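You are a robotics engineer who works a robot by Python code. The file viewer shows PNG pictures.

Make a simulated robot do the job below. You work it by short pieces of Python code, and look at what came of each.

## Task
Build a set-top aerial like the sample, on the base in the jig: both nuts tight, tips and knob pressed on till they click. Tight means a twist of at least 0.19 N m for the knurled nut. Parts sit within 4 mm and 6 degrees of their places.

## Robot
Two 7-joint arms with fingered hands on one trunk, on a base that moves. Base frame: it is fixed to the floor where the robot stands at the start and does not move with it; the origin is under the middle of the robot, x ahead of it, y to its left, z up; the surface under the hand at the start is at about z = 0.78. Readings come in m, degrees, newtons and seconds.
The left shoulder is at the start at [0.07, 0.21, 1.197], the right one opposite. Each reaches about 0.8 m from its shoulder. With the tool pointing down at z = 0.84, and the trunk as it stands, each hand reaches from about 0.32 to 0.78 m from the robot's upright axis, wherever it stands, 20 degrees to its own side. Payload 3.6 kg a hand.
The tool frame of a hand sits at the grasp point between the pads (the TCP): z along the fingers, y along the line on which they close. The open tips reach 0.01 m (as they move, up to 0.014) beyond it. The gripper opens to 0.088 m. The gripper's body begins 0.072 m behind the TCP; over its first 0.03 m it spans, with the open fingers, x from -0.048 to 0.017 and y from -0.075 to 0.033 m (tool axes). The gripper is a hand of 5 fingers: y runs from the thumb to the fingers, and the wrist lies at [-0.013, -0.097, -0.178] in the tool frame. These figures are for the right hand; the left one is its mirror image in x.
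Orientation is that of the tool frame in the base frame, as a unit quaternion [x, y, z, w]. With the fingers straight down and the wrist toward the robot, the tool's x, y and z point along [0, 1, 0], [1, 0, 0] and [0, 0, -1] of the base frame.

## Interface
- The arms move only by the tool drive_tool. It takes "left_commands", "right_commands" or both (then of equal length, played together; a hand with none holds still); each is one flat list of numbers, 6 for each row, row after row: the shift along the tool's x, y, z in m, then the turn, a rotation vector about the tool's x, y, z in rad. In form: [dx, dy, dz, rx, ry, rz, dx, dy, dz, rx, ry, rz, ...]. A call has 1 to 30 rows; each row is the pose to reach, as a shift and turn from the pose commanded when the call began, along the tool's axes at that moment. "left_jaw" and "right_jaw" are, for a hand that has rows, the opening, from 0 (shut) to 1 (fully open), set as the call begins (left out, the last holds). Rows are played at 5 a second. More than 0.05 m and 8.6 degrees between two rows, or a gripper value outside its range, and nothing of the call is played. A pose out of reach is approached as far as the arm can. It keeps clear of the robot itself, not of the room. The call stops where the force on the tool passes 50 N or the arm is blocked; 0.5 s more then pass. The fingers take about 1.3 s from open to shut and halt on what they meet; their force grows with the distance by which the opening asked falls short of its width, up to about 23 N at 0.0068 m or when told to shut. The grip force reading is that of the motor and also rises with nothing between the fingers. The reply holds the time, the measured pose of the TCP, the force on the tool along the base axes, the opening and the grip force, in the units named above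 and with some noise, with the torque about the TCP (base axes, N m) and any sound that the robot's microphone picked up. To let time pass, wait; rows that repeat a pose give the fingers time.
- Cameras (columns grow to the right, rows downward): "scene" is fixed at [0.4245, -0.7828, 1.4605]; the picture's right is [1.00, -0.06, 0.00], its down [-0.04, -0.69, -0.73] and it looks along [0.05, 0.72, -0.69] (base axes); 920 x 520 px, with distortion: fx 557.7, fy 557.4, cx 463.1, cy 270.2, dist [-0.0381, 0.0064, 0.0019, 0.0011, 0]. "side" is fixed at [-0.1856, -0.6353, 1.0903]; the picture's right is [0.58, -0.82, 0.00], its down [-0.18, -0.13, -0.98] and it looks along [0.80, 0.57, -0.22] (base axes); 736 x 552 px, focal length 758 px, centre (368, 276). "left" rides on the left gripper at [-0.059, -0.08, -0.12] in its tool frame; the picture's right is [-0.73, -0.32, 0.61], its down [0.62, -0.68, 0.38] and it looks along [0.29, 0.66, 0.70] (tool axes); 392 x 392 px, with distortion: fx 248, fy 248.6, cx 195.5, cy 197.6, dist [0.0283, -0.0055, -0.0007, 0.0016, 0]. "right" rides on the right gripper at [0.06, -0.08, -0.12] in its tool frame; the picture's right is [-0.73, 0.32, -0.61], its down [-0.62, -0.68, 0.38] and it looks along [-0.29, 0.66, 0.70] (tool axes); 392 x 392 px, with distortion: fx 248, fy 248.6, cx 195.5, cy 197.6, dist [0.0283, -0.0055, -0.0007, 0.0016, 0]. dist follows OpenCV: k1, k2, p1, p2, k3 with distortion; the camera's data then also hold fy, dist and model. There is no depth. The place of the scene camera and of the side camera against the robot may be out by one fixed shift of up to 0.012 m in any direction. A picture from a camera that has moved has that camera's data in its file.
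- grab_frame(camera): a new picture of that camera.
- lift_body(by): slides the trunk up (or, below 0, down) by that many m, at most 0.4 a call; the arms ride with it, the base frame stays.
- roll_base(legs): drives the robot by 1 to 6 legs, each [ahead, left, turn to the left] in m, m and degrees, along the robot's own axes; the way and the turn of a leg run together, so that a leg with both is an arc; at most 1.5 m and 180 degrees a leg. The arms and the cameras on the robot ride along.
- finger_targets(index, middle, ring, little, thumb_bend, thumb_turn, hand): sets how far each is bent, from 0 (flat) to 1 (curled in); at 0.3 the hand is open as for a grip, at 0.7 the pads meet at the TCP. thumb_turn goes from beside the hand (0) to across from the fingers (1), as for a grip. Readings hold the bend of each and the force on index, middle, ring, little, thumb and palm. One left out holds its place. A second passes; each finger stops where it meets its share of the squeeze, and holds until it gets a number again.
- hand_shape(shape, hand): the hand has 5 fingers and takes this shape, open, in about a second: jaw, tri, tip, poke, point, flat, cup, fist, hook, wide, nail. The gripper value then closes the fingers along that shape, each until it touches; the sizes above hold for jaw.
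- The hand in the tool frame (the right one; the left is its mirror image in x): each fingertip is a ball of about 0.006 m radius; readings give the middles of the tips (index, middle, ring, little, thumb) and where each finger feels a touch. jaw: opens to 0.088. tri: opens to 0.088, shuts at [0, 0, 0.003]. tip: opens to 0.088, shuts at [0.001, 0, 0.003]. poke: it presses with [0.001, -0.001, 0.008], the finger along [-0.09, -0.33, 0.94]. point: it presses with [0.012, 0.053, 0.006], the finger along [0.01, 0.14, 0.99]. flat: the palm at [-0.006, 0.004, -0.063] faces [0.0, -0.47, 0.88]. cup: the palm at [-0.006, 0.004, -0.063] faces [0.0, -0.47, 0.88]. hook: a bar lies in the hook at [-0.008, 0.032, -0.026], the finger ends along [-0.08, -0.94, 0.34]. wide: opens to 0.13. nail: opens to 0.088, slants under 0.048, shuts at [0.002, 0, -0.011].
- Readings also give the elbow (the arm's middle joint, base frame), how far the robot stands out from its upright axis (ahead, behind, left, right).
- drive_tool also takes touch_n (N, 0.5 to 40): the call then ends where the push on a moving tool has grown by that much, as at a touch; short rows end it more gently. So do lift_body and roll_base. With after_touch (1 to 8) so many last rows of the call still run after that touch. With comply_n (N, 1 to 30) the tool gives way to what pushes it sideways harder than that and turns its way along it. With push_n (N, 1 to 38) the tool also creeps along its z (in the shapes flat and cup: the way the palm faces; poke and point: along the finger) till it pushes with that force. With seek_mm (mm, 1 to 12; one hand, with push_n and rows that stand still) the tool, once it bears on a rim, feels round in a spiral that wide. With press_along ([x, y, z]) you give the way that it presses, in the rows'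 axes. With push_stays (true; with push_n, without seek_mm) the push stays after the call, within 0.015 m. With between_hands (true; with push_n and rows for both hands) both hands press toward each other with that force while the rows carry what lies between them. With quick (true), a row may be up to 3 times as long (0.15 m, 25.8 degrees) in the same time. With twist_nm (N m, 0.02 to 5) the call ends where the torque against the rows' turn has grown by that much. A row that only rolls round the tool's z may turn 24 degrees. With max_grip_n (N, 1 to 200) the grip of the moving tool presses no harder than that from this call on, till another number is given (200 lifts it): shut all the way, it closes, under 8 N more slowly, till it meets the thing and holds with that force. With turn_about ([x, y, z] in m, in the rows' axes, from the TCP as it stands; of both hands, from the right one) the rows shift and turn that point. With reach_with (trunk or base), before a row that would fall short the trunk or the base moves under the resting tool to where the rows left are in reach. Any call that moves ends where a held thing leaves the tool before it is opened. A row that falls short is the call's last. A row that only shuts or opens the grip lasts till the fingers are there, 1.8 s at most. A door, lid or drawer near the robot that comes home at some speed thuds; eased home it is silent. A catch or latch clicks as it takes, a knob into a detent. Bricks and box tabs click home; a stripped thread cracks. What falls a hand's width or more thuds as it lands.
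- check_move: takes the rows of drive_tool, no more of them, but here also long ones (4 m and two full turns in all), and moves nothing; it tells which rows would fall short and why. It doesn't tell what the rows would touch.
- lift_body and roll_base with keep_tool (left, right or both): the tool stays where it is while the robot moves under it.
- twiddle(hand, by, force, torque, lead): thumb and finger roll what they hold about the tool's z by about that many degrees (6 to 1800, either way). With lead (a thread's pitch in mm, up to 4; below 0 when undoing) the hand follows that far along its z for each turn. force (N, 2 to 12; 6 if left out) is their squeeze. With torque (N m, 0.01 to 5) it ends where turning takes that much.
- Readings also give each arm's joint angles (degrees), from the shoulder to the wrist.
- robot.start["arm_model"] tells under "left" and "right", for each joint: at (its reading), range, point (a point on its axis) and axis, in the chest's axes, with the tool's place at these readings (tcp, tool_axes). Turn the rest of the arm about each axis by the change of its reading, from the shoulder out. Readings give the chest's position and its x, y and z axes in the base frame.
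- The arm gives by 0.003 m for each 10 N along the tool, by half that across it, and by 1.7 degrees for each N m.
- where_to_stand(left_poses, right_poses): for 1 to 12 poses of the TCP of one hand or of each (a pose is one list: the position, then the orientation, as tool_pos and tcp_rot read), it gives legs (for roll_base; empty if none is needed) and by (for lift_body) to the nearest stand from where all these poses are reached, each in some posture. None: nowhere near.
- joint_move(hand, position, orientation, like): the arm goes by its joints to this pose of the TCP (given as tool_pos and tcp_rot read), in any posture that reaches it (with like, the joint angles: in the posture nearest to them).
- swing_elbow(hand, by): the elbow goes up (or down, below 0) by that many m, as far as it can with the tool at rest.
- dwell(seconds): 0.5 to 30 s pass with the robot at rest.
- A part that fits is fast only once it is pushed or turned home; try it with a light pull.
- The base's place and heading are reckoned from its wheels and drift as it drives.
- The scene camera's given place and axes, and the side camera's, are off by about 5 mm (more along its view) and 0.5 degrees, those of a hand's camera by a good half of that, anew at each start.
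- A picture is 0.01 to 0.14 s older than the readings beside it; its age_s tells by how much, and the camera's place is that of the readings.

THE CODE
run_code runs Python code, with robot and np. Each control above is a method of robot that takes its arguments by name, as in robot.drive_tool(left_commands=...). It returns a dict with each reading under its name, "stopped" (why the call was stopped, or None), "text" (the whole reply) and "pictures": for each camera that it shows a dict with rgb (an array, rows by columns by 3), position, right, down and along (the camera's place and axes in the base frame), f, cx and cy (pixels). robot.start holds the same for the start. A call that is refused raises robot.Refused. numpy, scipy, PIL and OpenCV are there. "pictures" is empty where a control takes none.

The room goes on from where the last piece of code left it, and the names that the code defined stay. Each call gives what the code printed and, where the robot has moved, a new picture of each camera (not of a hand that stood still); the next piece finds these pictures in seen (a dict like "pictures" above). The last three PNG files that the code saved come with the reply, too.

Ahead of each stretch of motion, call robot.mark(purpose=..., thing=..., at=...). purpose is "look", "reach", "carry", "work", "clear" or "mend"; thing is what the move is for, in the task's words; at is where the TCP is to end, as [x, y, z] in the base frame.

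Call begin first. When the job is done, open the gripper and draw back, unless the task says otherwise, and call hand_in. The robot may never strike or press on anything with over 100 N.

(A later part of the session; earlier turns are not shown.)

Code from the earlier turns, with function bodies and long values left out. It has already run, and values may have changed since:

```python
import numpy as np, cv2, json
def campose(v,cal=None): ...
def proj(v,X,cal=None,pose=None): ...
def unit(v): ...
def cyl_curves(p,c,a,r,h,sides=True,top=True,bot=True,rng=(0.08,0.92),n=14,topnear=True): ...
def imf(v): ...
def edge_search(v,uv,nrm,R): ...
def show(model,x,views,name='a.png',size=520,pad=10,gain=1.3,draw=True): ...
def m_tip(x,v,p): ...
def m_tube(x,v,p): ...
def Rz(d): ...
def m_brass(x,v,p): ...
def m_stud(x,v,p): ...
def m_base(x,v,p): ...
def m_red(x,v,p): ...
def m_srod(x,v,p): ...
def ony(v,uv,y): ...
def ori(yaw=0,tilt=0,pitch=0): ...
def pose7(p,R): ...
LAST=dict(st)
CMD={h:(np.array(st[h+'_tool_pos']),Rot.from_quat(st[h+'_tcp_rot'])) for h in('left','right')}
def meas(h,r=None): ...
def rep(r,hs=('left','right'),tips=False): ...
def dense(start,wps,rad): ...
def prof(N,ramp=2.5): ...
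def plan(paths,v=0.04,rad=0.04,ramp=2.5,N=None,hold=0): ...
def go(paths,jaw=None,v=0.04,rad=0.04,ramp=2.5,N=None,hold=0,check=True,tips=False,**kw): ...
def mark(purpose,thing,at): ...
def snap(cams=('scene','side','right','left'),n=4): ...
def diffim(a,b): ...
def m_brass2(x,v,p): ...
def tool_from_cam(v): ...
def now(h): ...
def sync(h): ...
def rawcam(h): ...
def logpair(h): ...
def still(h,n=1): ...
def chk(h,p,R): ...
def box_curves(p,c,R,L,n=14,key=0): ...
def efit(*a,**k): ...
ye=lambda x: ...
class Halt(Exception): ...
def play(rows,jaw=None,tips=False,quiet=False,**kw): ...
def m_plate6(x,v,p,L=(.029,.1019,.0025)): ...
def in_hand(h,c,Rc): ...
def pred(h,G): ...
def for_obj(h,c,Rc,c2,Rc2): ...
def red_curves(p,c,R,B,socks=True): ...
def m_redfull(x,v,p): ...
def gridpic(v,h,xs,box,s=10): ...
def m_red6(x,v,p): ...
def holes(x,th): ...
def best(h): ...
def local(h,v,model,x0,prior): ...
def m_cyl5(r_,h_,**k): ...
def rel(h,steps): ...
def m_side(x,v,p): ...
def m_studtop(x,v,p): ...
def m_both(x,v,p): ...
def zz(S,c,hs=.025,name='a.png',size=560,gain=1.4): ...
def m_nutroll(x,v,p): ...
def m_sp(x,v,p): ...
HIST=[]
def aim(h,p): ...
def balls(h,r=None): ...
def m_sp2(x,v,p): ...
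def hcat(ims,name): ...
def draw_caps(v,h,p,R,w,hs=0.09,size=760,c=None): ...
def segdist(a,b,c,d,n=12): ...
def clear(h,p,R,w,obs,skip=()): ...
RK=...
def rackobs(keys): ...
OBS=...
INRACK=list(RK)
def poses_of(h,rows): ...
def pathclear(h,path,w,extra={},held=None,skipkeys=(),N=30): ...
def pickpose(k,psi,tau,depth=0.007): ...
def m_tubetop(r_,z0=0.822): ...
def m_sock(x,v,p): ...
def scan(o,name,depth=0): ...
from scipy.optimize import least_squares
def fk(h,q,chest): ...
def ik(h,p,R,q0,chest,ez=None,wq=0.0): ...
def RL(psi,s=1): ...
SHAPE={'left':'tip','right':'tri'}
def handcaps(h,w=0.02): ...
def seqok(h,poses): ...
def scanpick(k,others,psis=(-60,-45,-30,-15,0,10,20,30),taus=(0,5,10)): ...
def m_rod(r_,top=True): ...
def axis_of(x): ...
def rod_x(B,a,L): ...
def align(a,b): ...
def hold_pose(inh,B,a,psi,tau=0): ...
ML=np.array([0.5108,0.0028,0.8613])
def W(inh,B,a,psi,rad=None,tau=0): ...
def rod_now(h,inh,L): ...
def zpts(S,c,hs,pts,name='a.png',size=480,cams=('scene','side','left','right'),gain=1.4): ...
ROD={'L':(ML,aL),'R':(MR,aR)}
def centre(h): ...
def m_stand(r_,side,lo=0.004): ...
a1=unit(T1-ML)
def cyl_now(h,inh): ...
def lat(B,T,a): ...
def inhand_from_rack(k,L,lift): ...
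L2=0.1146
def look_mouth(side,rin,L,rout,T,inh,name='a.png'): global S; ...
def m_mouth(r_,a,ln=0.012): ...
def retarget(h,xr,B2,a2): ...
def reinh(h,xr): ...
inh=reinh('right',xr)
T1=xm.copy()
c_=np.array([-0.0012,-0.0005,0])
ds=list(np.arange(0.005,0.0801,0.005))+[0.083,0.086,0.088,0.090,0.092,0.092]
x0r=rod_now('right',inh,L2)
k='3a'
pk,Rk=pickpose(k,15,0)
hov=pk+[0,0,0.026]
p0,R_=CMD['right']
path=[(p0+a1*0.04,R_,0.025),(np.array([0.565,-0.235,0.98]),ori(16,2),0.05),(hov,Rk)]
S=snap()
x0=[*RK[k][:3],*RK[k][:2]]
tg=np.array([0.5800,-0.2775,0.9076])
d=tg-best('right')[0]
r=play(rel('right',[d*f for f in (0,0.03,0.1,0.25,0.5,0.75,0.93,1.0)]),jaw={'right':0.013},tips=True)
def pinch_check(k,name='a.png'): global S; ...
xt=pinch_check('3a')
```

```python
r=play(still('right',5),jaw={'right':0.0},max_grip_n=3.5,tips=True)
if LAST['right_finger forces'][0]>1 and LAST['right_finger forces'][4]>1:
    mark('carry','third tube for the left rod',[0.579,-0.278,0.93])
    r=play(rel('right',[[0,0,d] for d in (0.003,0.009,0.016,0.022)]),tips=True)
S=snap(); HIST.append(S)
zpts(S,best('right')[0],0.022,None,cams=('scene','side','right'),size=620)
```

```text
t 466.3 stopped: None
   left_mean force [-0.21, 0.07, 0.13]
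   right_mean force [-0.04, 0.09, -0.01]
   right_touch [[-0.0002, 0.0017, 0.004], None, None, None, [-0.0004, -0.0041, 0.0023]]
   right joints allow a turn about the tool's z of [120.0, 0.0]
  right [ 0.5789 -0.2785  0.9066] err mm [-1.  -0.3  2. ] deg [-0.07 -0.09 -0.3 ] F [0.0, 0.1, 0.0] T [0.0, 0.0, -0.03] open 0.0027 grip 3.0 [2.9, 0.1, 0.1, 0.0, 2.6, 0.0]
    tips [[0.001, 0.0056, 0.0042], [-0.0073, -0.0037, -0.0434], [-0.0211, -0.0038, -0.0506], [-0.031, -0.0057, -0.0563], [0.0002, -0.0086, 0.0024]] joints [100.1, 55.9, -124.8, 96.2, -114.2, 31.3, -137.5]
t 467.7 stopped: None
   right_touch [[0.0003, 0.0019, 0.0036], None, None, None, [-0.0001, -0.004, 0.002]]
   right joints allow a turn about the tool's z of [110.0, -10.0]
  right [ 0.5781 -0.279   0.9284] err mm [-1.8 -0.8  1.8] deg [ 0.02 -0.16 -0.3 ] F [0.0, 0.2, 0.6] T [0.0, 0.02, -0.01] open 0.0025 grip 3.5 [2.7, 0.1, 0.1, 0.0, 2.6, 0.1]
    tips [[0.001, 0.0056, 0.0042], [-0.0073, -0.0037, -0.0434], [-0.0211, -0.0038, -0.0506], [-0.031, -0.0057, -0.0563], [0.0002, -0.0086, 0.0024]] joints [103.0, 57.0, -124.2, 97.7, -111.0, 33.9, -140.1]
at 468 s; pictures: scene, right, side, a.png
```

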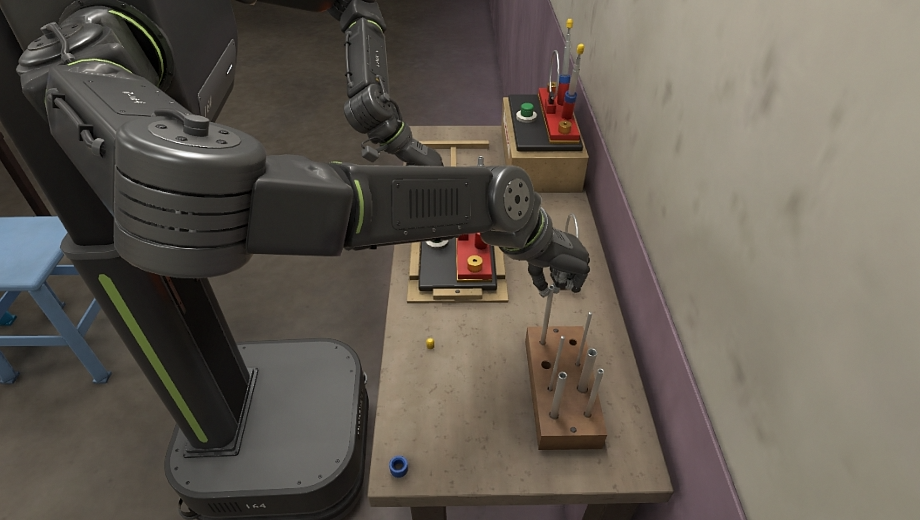

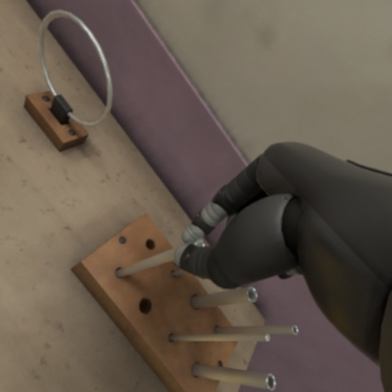

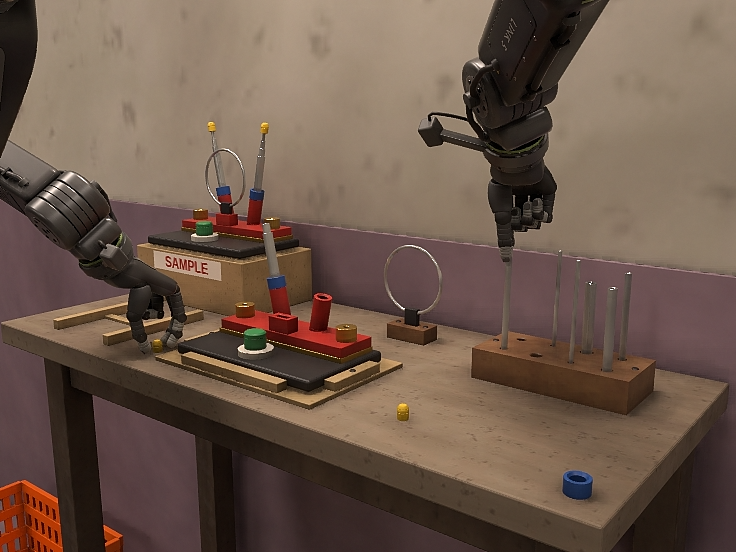

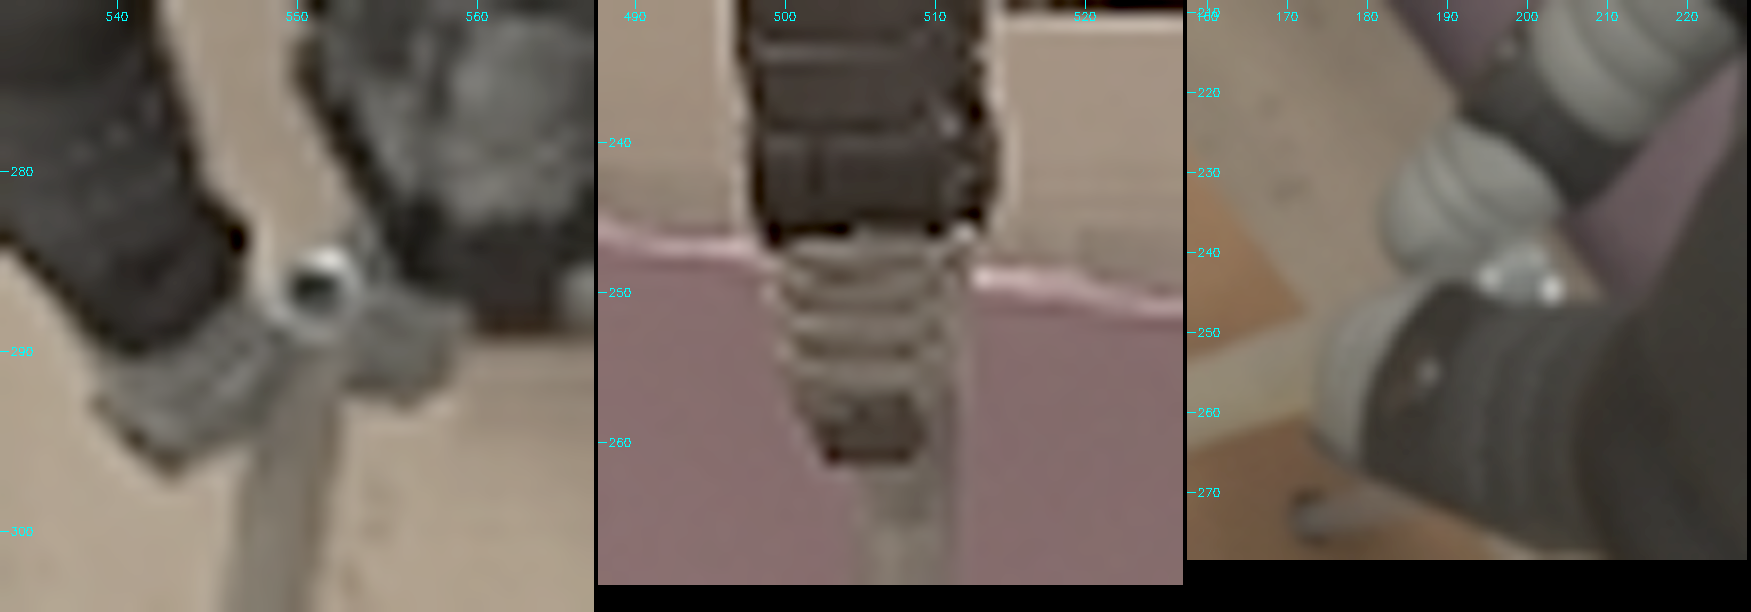

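```python
L3=0.1226; T1=np.array([0.5112,0.0181,0.9308]); T2=T1+a1*0.0122
inh,B,a,xt=inhand_from_rack('3a',L3,0.0215)
INRACK.remove('3a')
p0,R_=CMD['right']
path=[(p0+[0,0,0.045],R_,0.02),W(inh,[0.522,-0.06,0.970],unit([0.01,0.17,1]),24,0.04),W(inh,T2+a1*0.024,a1,25,0.008),W(inh,T2+a1*0.012,a1,25)]
pathclear('right',path,0.002,held=(inh[0]+inh[1]*0.002,inh[0]+inh[1]*L3,0.0035))
ok=seqok('right',[q[:2] for q in path]+[W(inh,T2-a1*0.11,a1,25)]); print(ok)
if ok[0]:
    mark('carry','third tube for the left rod',path[-1][0])
    r=go({'right':path},v=0.028,tips=True)
    xr,xm=look_mouth('L',0.0035,L3,0.0048,T2,inh)
```

```text
top [ 0.5787 -0.2799  0.9334  0.5794 -0.2775] inh (array([0.001 , 0.0013, 0.118 ]), array([-0.0207, -0.0103, -0.9997])) top in hand [-0.0015  0.0001 -0.0046]
clear mm [(np.float64(3.4), 'held', 'rodL', 29), (np.float64(34.8), 11, '4a', 0), (np.float64(73.0), 'held', '4b', 0), (np.float64(79.6), 'held', '1b', 0)]
(True, 'every row is in reach')
t 468.7 stopped: stopped in row 3 (right hand): the held thing left the tool; the commanded pose is now the measured one
   right joints allow a turn about the tool's z of [110.0, -10.0]
   stopped in row 3 (right hand) the held thing left the tool; the commanded pose is now the measured one
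  right [ 0.5797 -0.2793  0.9328] err mm [  68.2 -328.9 -136.6] deg [ 13.38  -1.7  -10.25] F [0.3, -0.1, 0.7] T [0.01, -0.01, -0.05] open 0.0015 grip 3.1 [0.0, 0.0, 0.0, 0.0, 0.1, 0.0]
    tips [[0.0011, 0.0035, 0.0032], [-0.0073, -0.0037, -0.0434], [-0.0211, -0.0038, -0.0506], [-0.031, -0.0057, -0.0563], [0.0011, -0.0055, 0.0016]] joints [103.2, 57.2, -123.7, 97.8, -110.3, 34.5, -140.8]
Traceback (most recent call last):
  File "code156", line 11, in <module>
    r=go({'right':path},v=0.028,tips=True)
  File "code14", line 61, in go
    return play(rows,jaw,tips,**kw)
  File "code39", line 6, in play
    if r['stopped'] and not any(k in kw for k in('touch_n','twist_nm','seek_mm')): raise Halt(r['stopped'])
                                                                                   ^^^^^^^^^^^^^^^^^^^^^^^^
Halt: stopped in row 3 (right hand): the held thing left the tool; the commanded pose is now the measured one
at 469 s; pictures: scene, right, side
```

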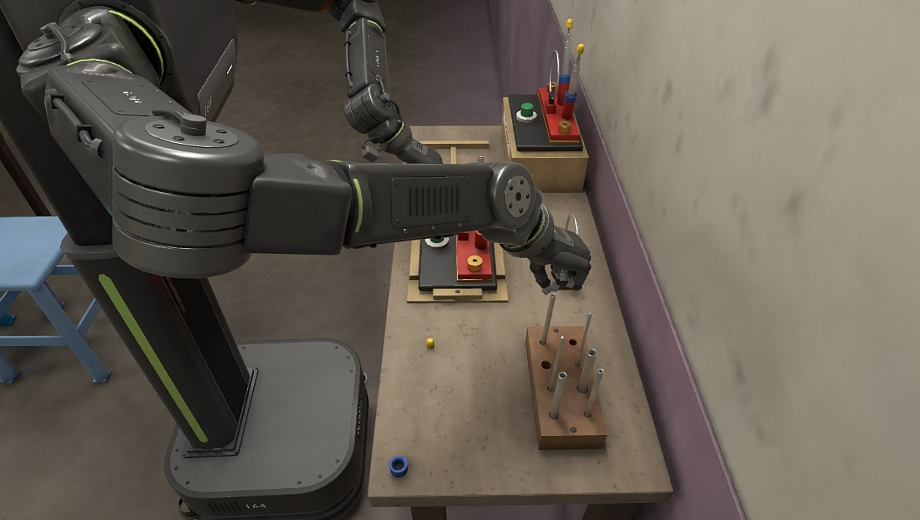

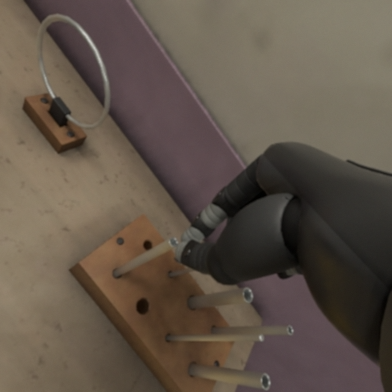

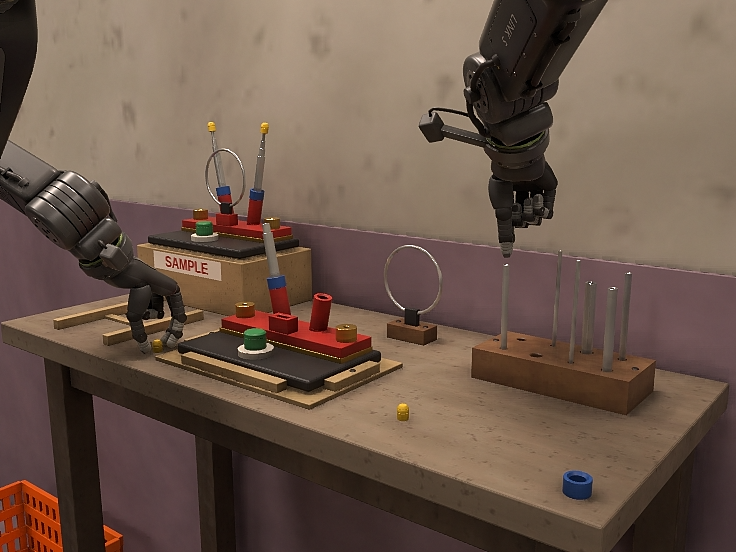

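```python
INRACK.append('3a'); k='3a'
mark('mend','third tube for the left rod',[0.58,-0.278,0.903])
r=robot.hand_shape(shape='tri',hand='right'); rep(r,['right'],True); SHAPE['right']='tri'
S=snap(); HIST.append(S)
x0=[*RK[k][:3],*RK[k][:2]]
xt=efit(m_tubetop(RK[k][3]),x0,[S['right'],S['side'],S['scene']],Rs=(4,3,2,1.5,1.2),prior=[.004,.004,.002,.002,.002]); print(xt,'TCP',best('right')[0])
show(m_tubetop(RK[k][3]),xt,[S['scene'],S['side'],S['right']],'a.png',pad=24,size=600)
```

```text
t 469.6 stopped: None
  right [ 0.5795 -0.2789  0.9325] err mm [-0.2  0.4 -0.3] deg [-0.09  0.07  0.09] F [-0.6, 0.2, -0.4] T [0.02, 0.0, 0.0] open 0.0795 grip 0.2 [0.1, 0.0, 0.0, 0.0, 0.1, 0.0]
    tips [[0.0061, 0.0469, 0.0037], [-0.008, 0.0418, 0.0043], [-0.0205, -0.0056, -0.0485], [-0.0315, -0.0067, -0.0539], [0.0004, -0.0481, 0.002]] joints [103.1, 57.2, -123.7, 97.8, -110.4, 34.5, -140.7]
[ 0.5839 -0.2743  0.91    0.5808 -0.2766] TCP [ 0.5791 -0.2789  0.9327]
at 470 s; pictures: scene, right, side, a.png
```

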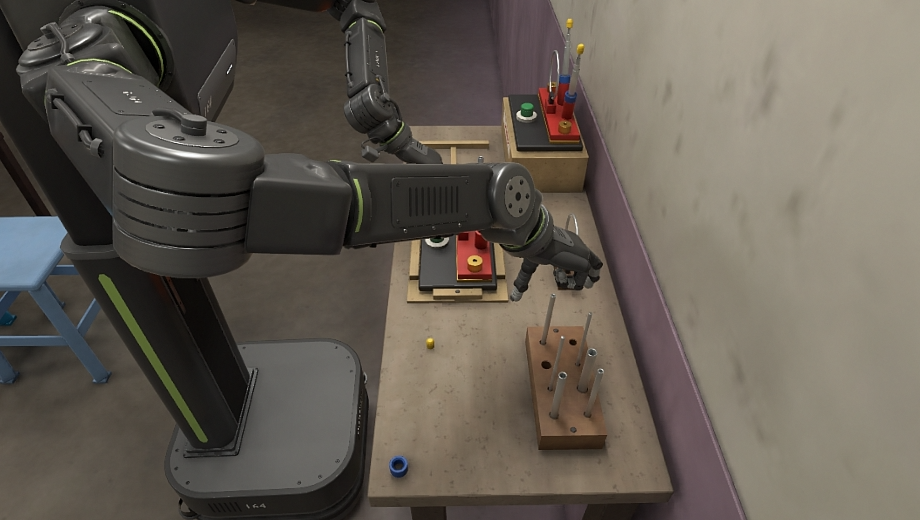

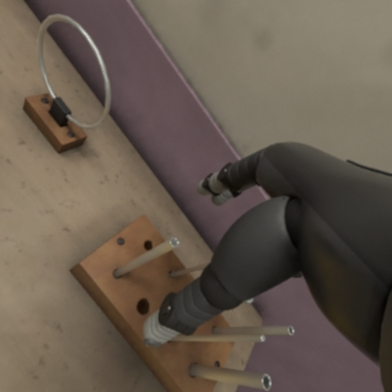

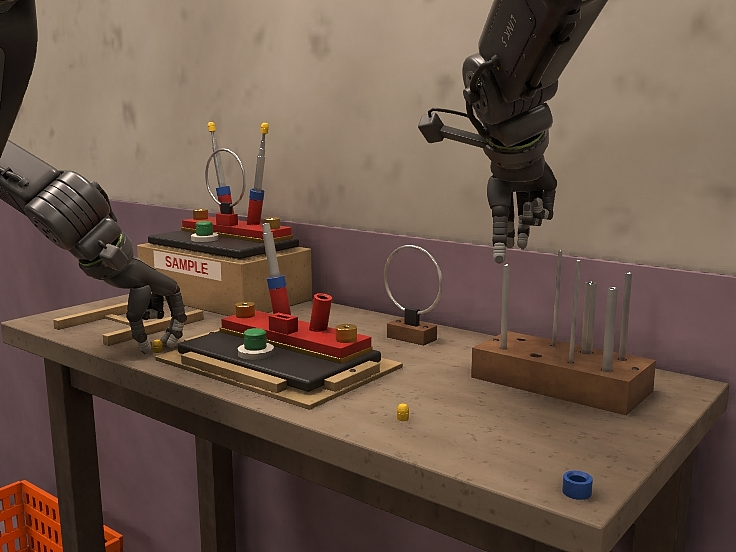

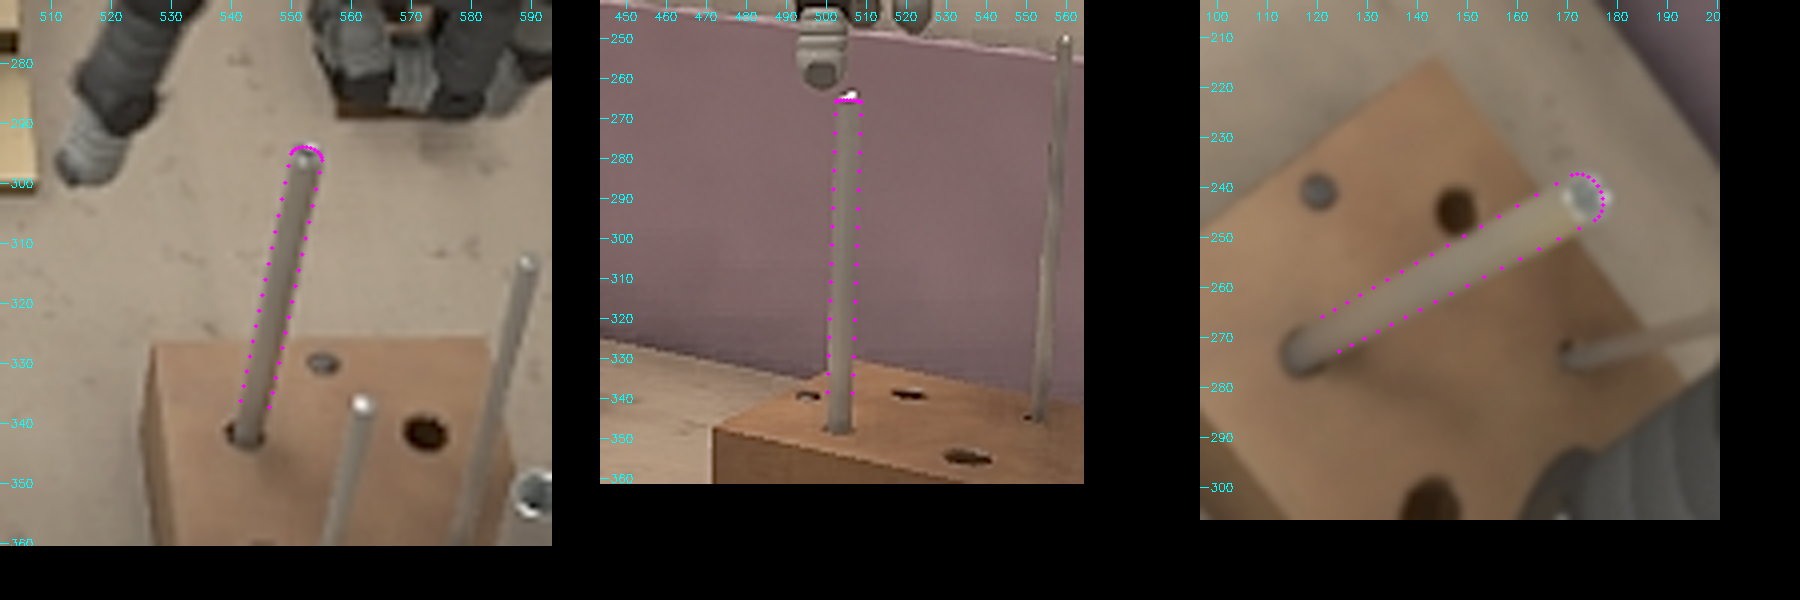

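```python
tg=np.array([0.5797,-0.2768,0.9035]); d=tg-best('right')[0]; print(d)
mark('mend','third tube for the left rod',tg)
r=play(rel('right',[d*[min(1,2*f),min(1,2*f),f] for f in (0.03,0.1,0.25,0.45,0.65,0.85,1.0)]),jaw={'right':0.024},tips=True)
print(best('right')[0])
r=play(still('right',6),jaw={'right':0.0},max_grip_n=2.5,tips=True)
S=snap(); HIST.append(S)
zpts(S,best('right')[0],0.022,None,cams=('scene','side','right'),size=620)
```

```text
[ 0.0006  0.0021 -0.0292]
t 473.2 stopped: None
   right joints allow a turn about the tool's z of [120.0, 0.0]
  right [ 0.5814 -0.2758  0.905 ] err mm [1.1 1.4 1.4] deg [-0.    0.    0.09] F [0.0, 0.4, 0.2] T [0.0, -0.02, -0.04] open 0.0246 grip 0.0 [0.1, 0.0, 0.0, 0.1, 0.1, 0.0]
    tips [[0.0069, 0.0183, 0.0026], [-0.0076, 0.0171, 0.0029], [-0.0212, -0.0058, -0.0465], [-0.0312, -0.0077, -0.0514], [0.0001, -0.0177, 0.0018]] joints [99.1, 55.8, -123.6, 95.9, -114.5, 31.8, -137.6]
[ 0.5802 -0.2761  0.9053]
t 475.3 stopped: None
   left_mean force [-0.09, 0.04, 0.25]
   right_mean force [0.2, 0.1, 0.16]
   right_touch [[0.004, 0.0031, 0.0042], [-0.0034, 0.003, 0.0022], None, None, [-0.0001, -0.0003, 0.0038]]
   right joints allow a turn about the tool's z of [120.0, 0.0]
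  right [ 0.5813 -0.2756  0.9049] err mm [1.  1.6 1.3] deg [-0.    0.    0.09] F [0.1, -0.2, -0.1] T [-0.01, -0.05, 0.0] open 0.0 grip 2.5 [2.2, 2.1, 0.0, 0.0, 2.6, 0.1]
    tips [[0.0082, 0.0036, 0.0042], [-0.008, 0.0027, 0.0033], [-0.0208, -0.0056, -0.0494], [-0.031, -0.0072, -0.0551], [-0.0007, -0.0064, 0.0017]] joints [99.1, 55.7, -123.6, 95.9, -114.5, 31.8, -137.5]
at 475 s; pictures: scene, right, side, a.png
```

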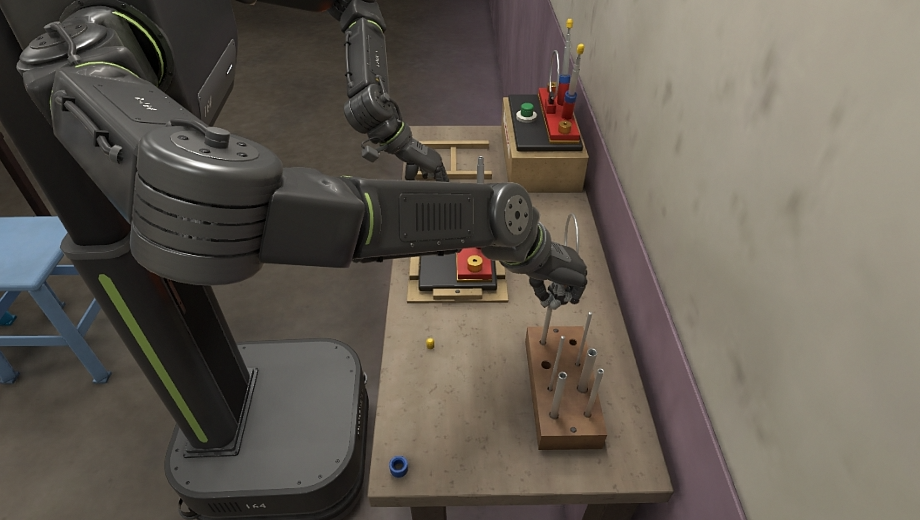

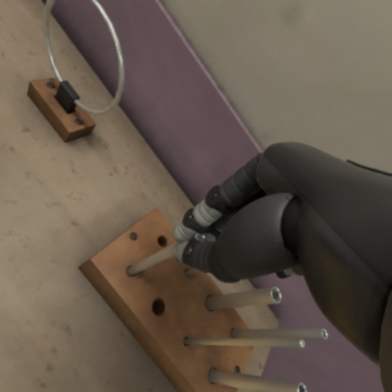

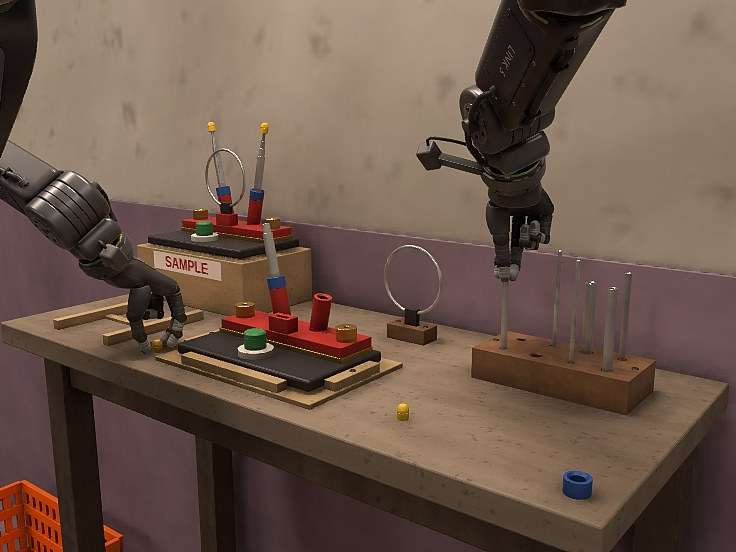

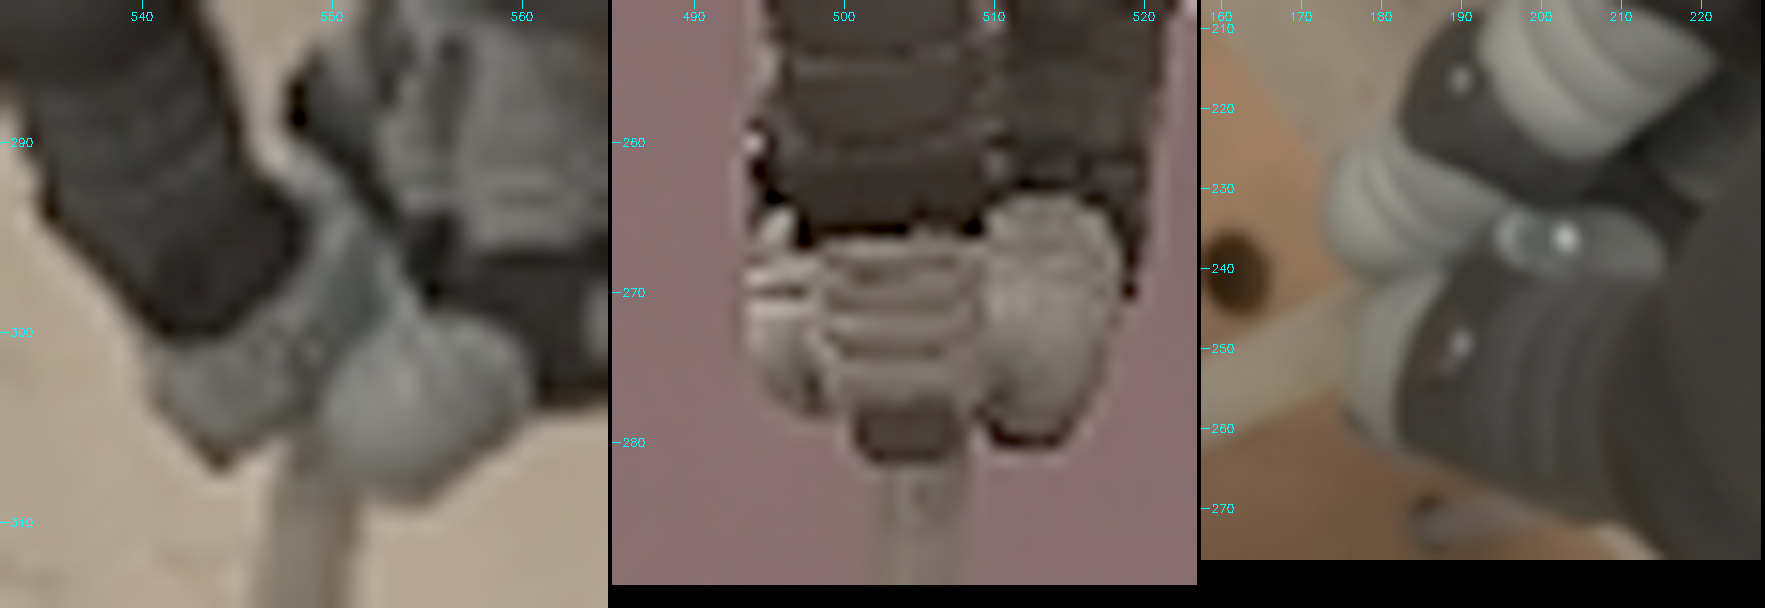

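```python
mark('carry','third tube for the left rod',[0.581,-0.276,0.92])
r=play(rel('right',[[0,0,d] for d in (0.002,0.005,0.008,0.011,0.013,0.015)]),tips=True)
r=robot.dwell(seconds=2.0); rep(r,['right'],True)
S=snap(); HIST.append(S)
zpts(S,best('right')[0],0.022,None,cams=('scene','side','right'),size=620)
```

```text
t 477.0 stopped: None
   right_touch [[0.0027, 0.0044, 0.001], [-0.0035, 0.0042, 0.0035], None, None, [0.0007, 0.0006, 0.0017]]
   right joints allow a turn about the tool's z of [110.0, -10.0]
  right [ 0.5792 -0.2764  0.9187] err mm [-1.1  0.8  0.1] deg [-0.    0.    0.09] F [0.3, 0.2, 0.2] T [-0.02, 0.03, 0.02] open 0.0 grip 2.2 [2.3, 2.5, 0.1, 0.0, 2.0, 0.1]
    tips [[0.0077, 0.003, 0.0046], [-0.008, 0.0027, 0.0033], [-0.0215, -0.0054, -0.0504], [-0.03, -0.007, -0.0558], [0.0002, -0.0049, 0.0019]] joints [100.8, 56.5, -123.2, 97.3, -113.0, 33.5, -138.7]
t 479.0 stopped: None
   left_mean force [0.08, -0.04, 0.11]
   right_mean force [-0.15, -0.06, -0.43]
   right_touch [[0.0029, 0.0039, 0.0009], [-0.0032, 0.0043, 0.0027], None, None, [0.0, 0.0002, 0.0015]]
  right [ 0.5792 -0.2764  0.9187] err mm [-1.1  0.8  0.1] deg [0. 0. 0.] F [0.0, 0.1, 0.1] T [0.01, -0.01, 0.02] open 0.0 grip 2.6 [2.3, 2.5, 0.1, 0.0, 2.0, 0.0]
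    tips [[0.0077, 0.003, 0.0046], [-0.008, 0.0027, 0.0033], [-0.0215, -0.0054, -0.0504], [-0.03, -0.007, -0.0558], [0.0002, -0.0049, 0.0019]] joints [100.8, 56.5, -123.2, 97.2, -112.9, 33.5, -138.7]
at 479 s; pictures: scene, right, side, a.png
```

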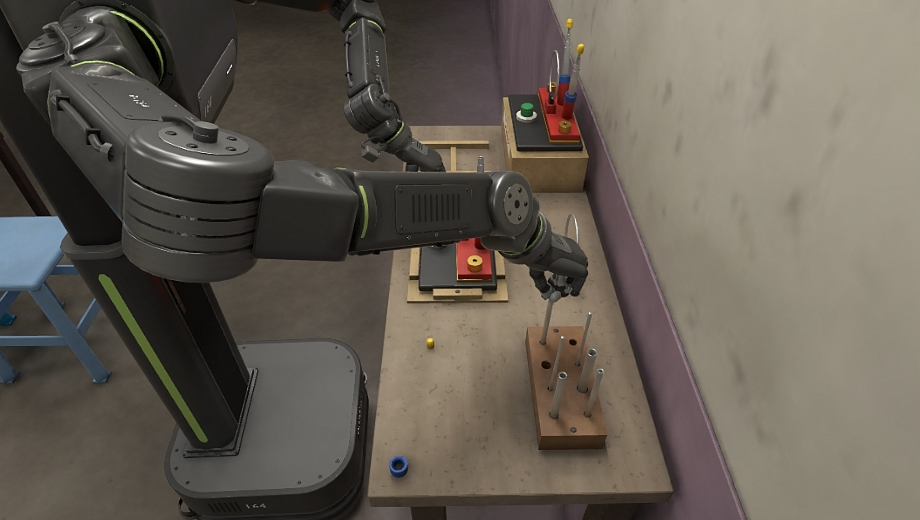

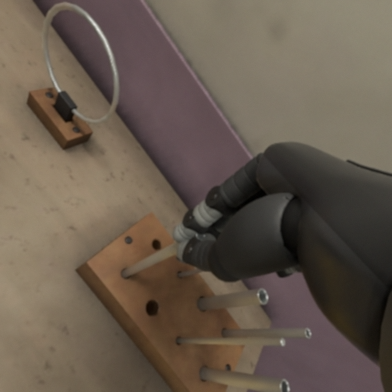

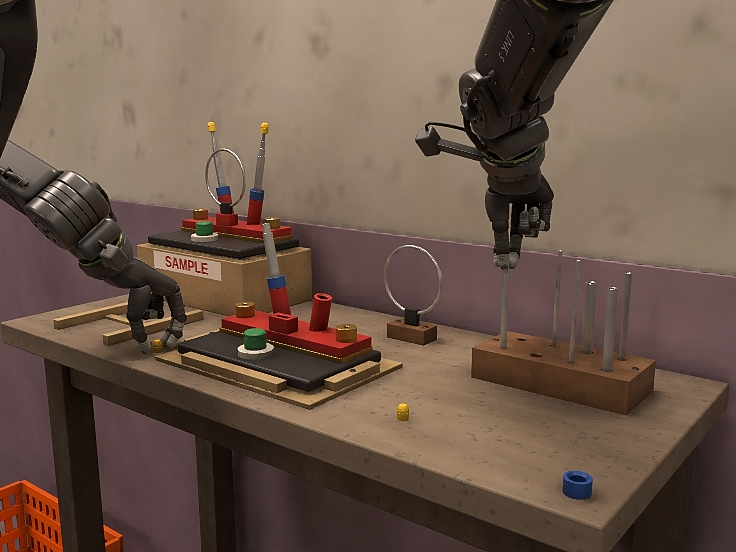

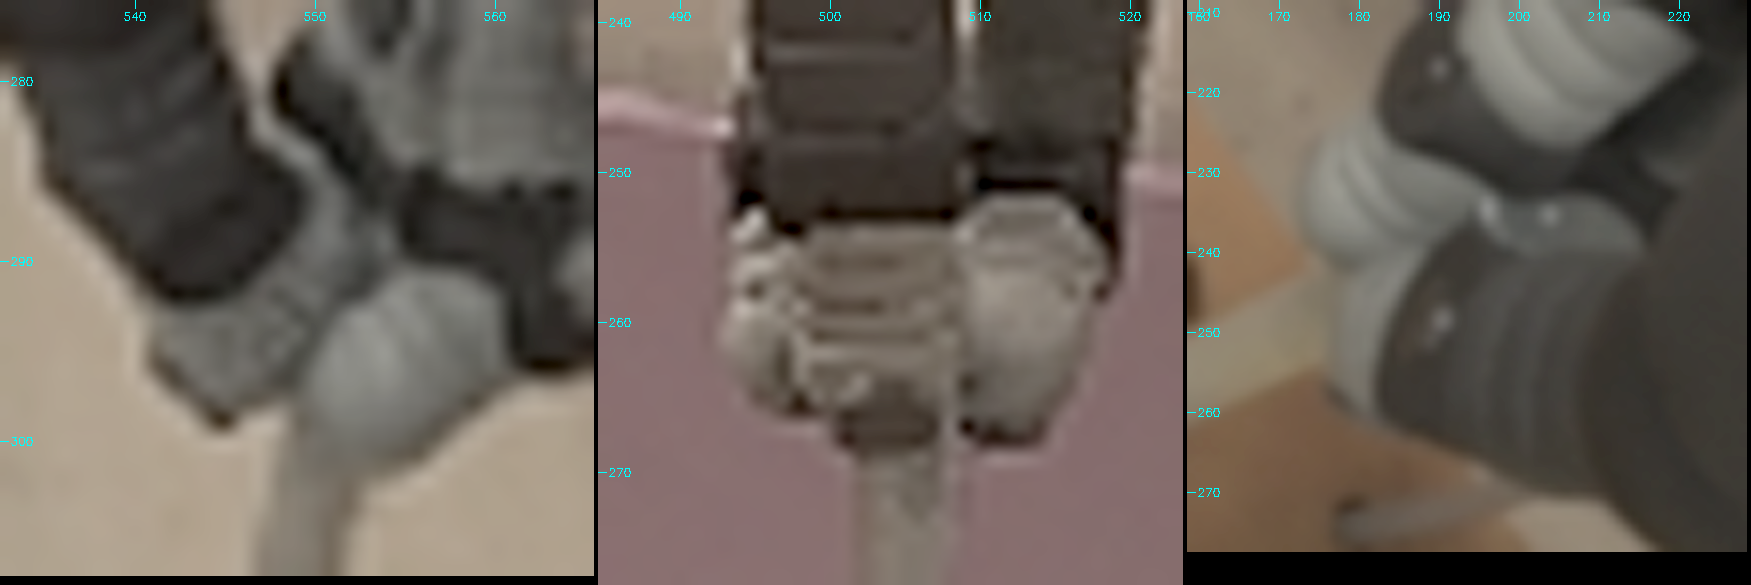

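```python
inh,B,a,xt=inhand_from_rack('3a',L3,0.0135)
INRACK.remove('3a')
p0,R_=CMD['right']
path=[(p0+[0,0,0.055],R_,0.025),W(inh,[0.522,-0.06,0.970],unit([0.01,0.17,1]),24,0.04),W(inh,T2+a1*0.024,a1,25,0.008),W(inh,T2+a1*0.012,a1,25)]
ok=seqok('right',[q[:2] for q in path]+[W(inh,T2-a1*0.11,a1,25)]); print(ok)
if ok[0]:
    mark('carry','third tube for the left rod',path[-1][0])
    r=go({'right':path},v=0.028,tips=True)
    xr,xm=look_mouth('L',0.0035,L3,0.0048,T2,inh)
```

```text
top [ 0.5814 -0.2756  0.9245  0.5808 -0.2758] inh (array([-0.0003,  0.0018,  0.1168]), array([-0.0016,  0.0056, -1.    ])) top in hand [-0.0005  0.0025 -0.0058]
(True, 'every row is in reach')
t 483.7 stopped: None
   right_touch [[0.0028, 0.004, 0.0009], [-0.0038, 0.0047, 0.0007], None, None, [0.0, 0.001, 0.0007]]
   right joints allow a turn about the tool's z of [60.0, -40.0]
  right [0.5085 0.0463 1.0677] err mm [-1.3 -1.2 -1. ] deg [ 0.11 -0.11 -0.01] F [-0.1, 1.1, 0.0] T [0.02, -0.01, -0.02] open 0.0 grip 2.5 [2.2, 2.3, 0.0, 0.1, 1.3, 0.0]
    tips [[0.0074, 0.0027, 0.0031], [-0.008, 0.0027, 0.0033], [-0.0215, -0.0054, -0.0504], [-0.03, -0.007, -0.0558], [0.0006, -0.0045, 0.0013]] joints [116.8, 10.7, -109.9, 99.3, -100.5, 65.7, -115.8]
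pred [0.5103 0.0231 0.9534 0.0005 0.0217 0.1226] 
fit  [ 0.5119  0.0315  0.9545 -0.0011  0.0137  0.1239] [-0.6356  7.7889]
mouth [0.5112 0.0199 0.9423] lat,h (array([ 0.0005,  0.0086, -0.0018]), np.float64(0.014354535024870224))
at 484 s; pictures: scene, right, side, a.png
```

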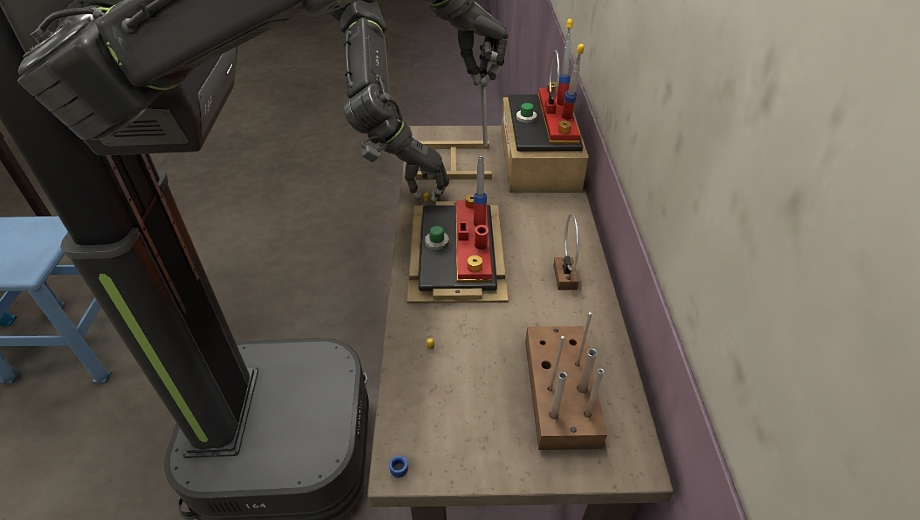

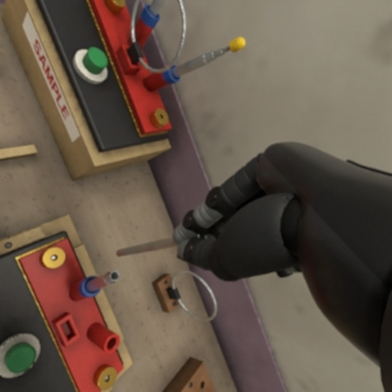

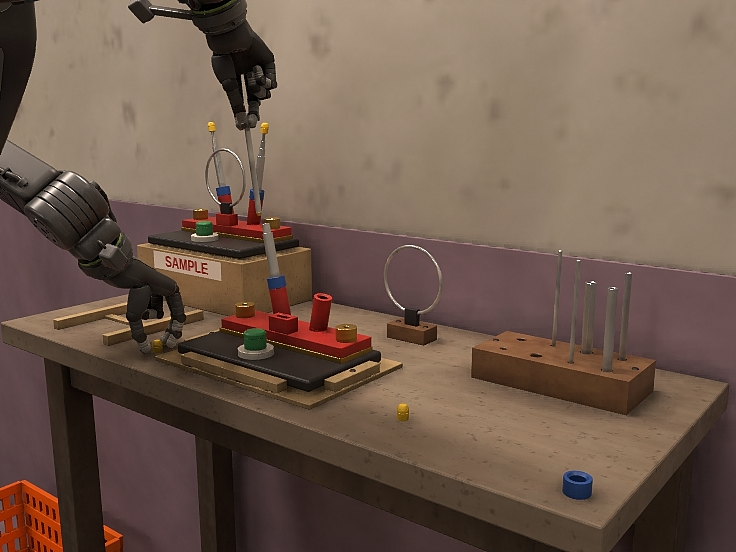

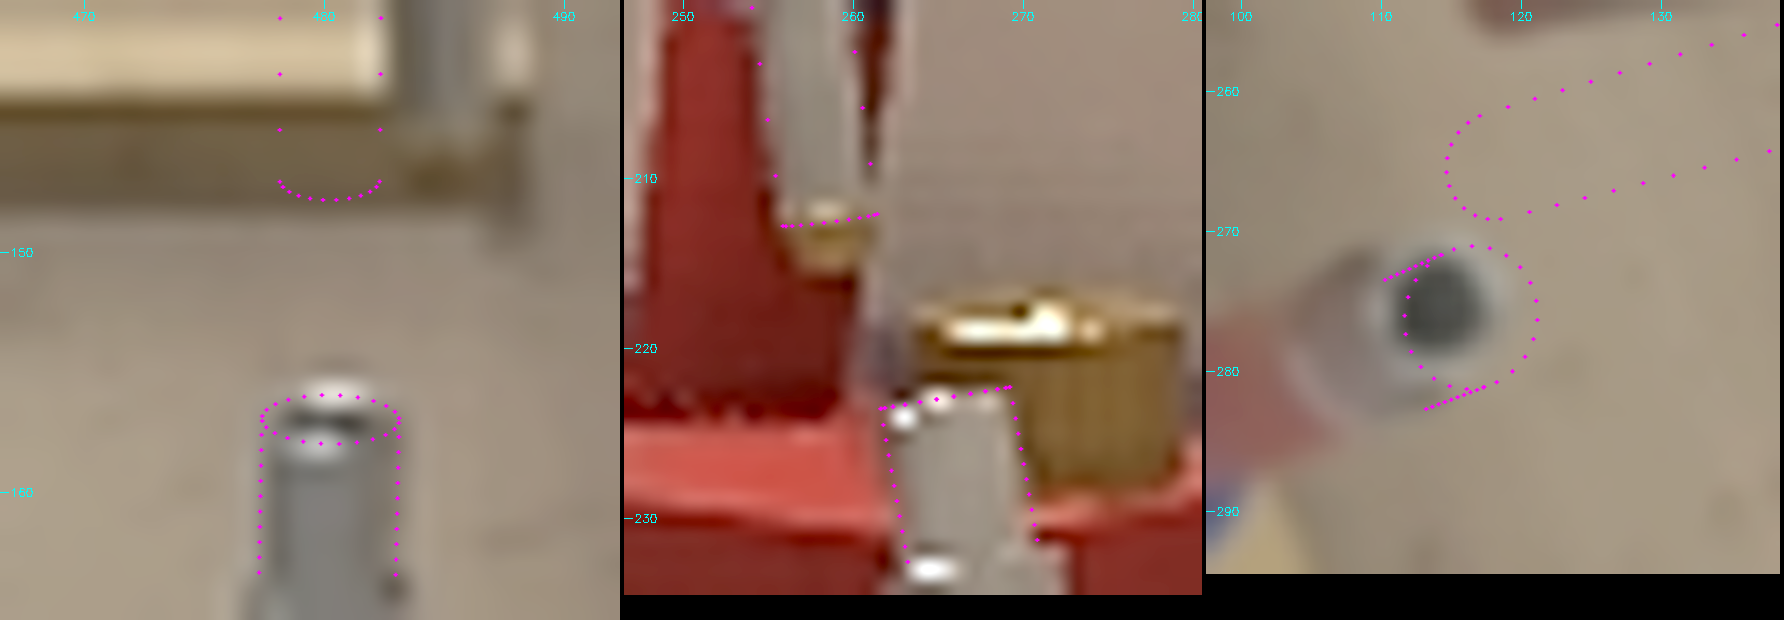

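```python
def gradmag(v):
    im=imf(v); g=np.zeros(im.shape[:2]+(2,3))
    g[...,0,:]=np.gradient(im,axis=1); g[...,1,:]=np.gradient(im,axis=0); return g
def search_rod(x0,r_,V,span=0.03,step=0.0012):
    a=axis_of(x0); L=x0[5]; top=x0[:3]+a*L; piv=top-a*0.009
    e1=unit(np.cross([0,1,0],a)); e2=np.cross(a,e1); G=[gradmag(v) for v in V]; po=[campose(v) for v in V]
    t=np.linspace(0.03,0.75,30)[:,None]*L; bestv=(-1,None)
    for u in np.arange(-span,span+1e-9,step):
        for w in np.arange(-span,span+1e-9,step):
            a2=unit(piv-(x0[:3]+u*e1+w*e2)); B=piv-a2*(L-0.009); sc=0
            for v,g,p in zip(V,G,po):
                n=unit(np.cross(a2,B-p[0])); s_=[]
                for s in(1,-1):
                    U=proj(v,B+s*r_*n+t*a2,pose=p); d=U[-1]-U[0]; N=np.array([-d[1],d[0]])/np.linalg.norm(d)
                    ij=np.clip(np.round(U).astype(int),0,[g.shape[1]-1,g.shape[0]-1]); q=np.linalg.norm(np.einsum('nkc,k->nc',g[ij[:,1],ij[:,0]],N),axis=1)
                    s_.append(np.minimum(q,15).mean())
                sc+=np.sqrt(s_[0]*s_[1])
            if sc>bestv[0]: bestv=(sc,rod_x(B,a2,L))
    return bestv[1]
def shift_view(v,curves,R=(4,3,2,1.5)):
    """shift the picture's centre so that known fixed curves fit"""
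    v=dict(v); po=campose(v)
    for R_ in R:
        cs=curves(v,po[0]); U=[proj(v,c,pose=po) for c in cs]; T=np.vstack([np.gradient(u,axis=0) for u in U]); U=np.vstack(U)
        N=np.stack([-T[:,1],T[:,0]],1); N/=np.linalg.norm(N,axis=1)[:,None]+1e-12
        o,g=edge_search(v,U,N,R_); w=np.clip((g-4)/15,0,1)
        s=least_squares(lambda d:np.concatenate([(N@d-o)*w/0.3,d/5]),[0,0],loss='cauchy').x; v['cx']+=s[0]; v['cy']+=s[1]
    return v
def fixed_curves(side):
    M,a=ROD[side]
    def f(v,p):
        C=cyl_curves(p,M,a,0.0112,0.013,n=8,bot=False,top=True)+cyl_curves(p,M-a*0.04,a,0.0107,0.04,n=12,top=False,bot=False,rng=(0.05,0.6))
        return C
    return f
def look_mouth(side,rin,L,rout,T,inh,name='a.png',new=True,collar=True,span=0.03):
    global S
    if new: S=snap(['scene','side','right']); HIST.append(S)
    M,a=ROD[side]; S2=dict(S)
    if collar:
        S2['right']=shift_view(S['right'],fixed_curves(side)); print('hand view shift',round(S2['right']['cx']-S['right']['cx'],2),round(S2['right']['cy']-S['right']['cy'],2))
    V=[S2['scene'],S2['side'],S2['right']]
    x0r=rod_now('right',inh,L); x1=search_rod(x0r,rin,V,span=span)
    xr=efit(m_rod(rin,top=False),x1,V,Rs=(2,1.5,1.2),prior=[.003,.003,.002,.005,.005,.001])
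    print('pred',x0r,'\nfit ',xr,np.degrees(np.arctan(xr[3:5]*10)))
    ms=m_mouth(rout,a); xm=efit(ms,T,V,Rs=(2,1.5,1.2),prior=[.002,.002,.001]); print('mouth',xm,'lat,h',lat(xr[:3],xm,a))
    zpts(S2,(xm+xr[:3])/2,0.022,lambda v,p:m_rod(rin)(xr,v,p)+ms(xm,v,p)+fixed_curves(side)(v,p),cams=('scene','side','right'),size=620,name=name)
    return xr,xm
xr,xm=look_mouth('L',0.0035,L3,0.0048,T2,inh,new=False)
```

```text
hand view shift -1.41 0.06
pred [0.5103 0.0231 0.9534 0.0005 0.0217 0.1226] 
fit  [ 0.5206  0.0403  0.9531 -0.0058  0.0086  0.1226] [-3.3356  4.9291]
mouth [0.5114 0.0194 0.9425] lat,h (array([ 0.009 ,  0.0178, -0.0039]), np.float64(0.014822417248084694))
at 484 s; pictures: a.png
```

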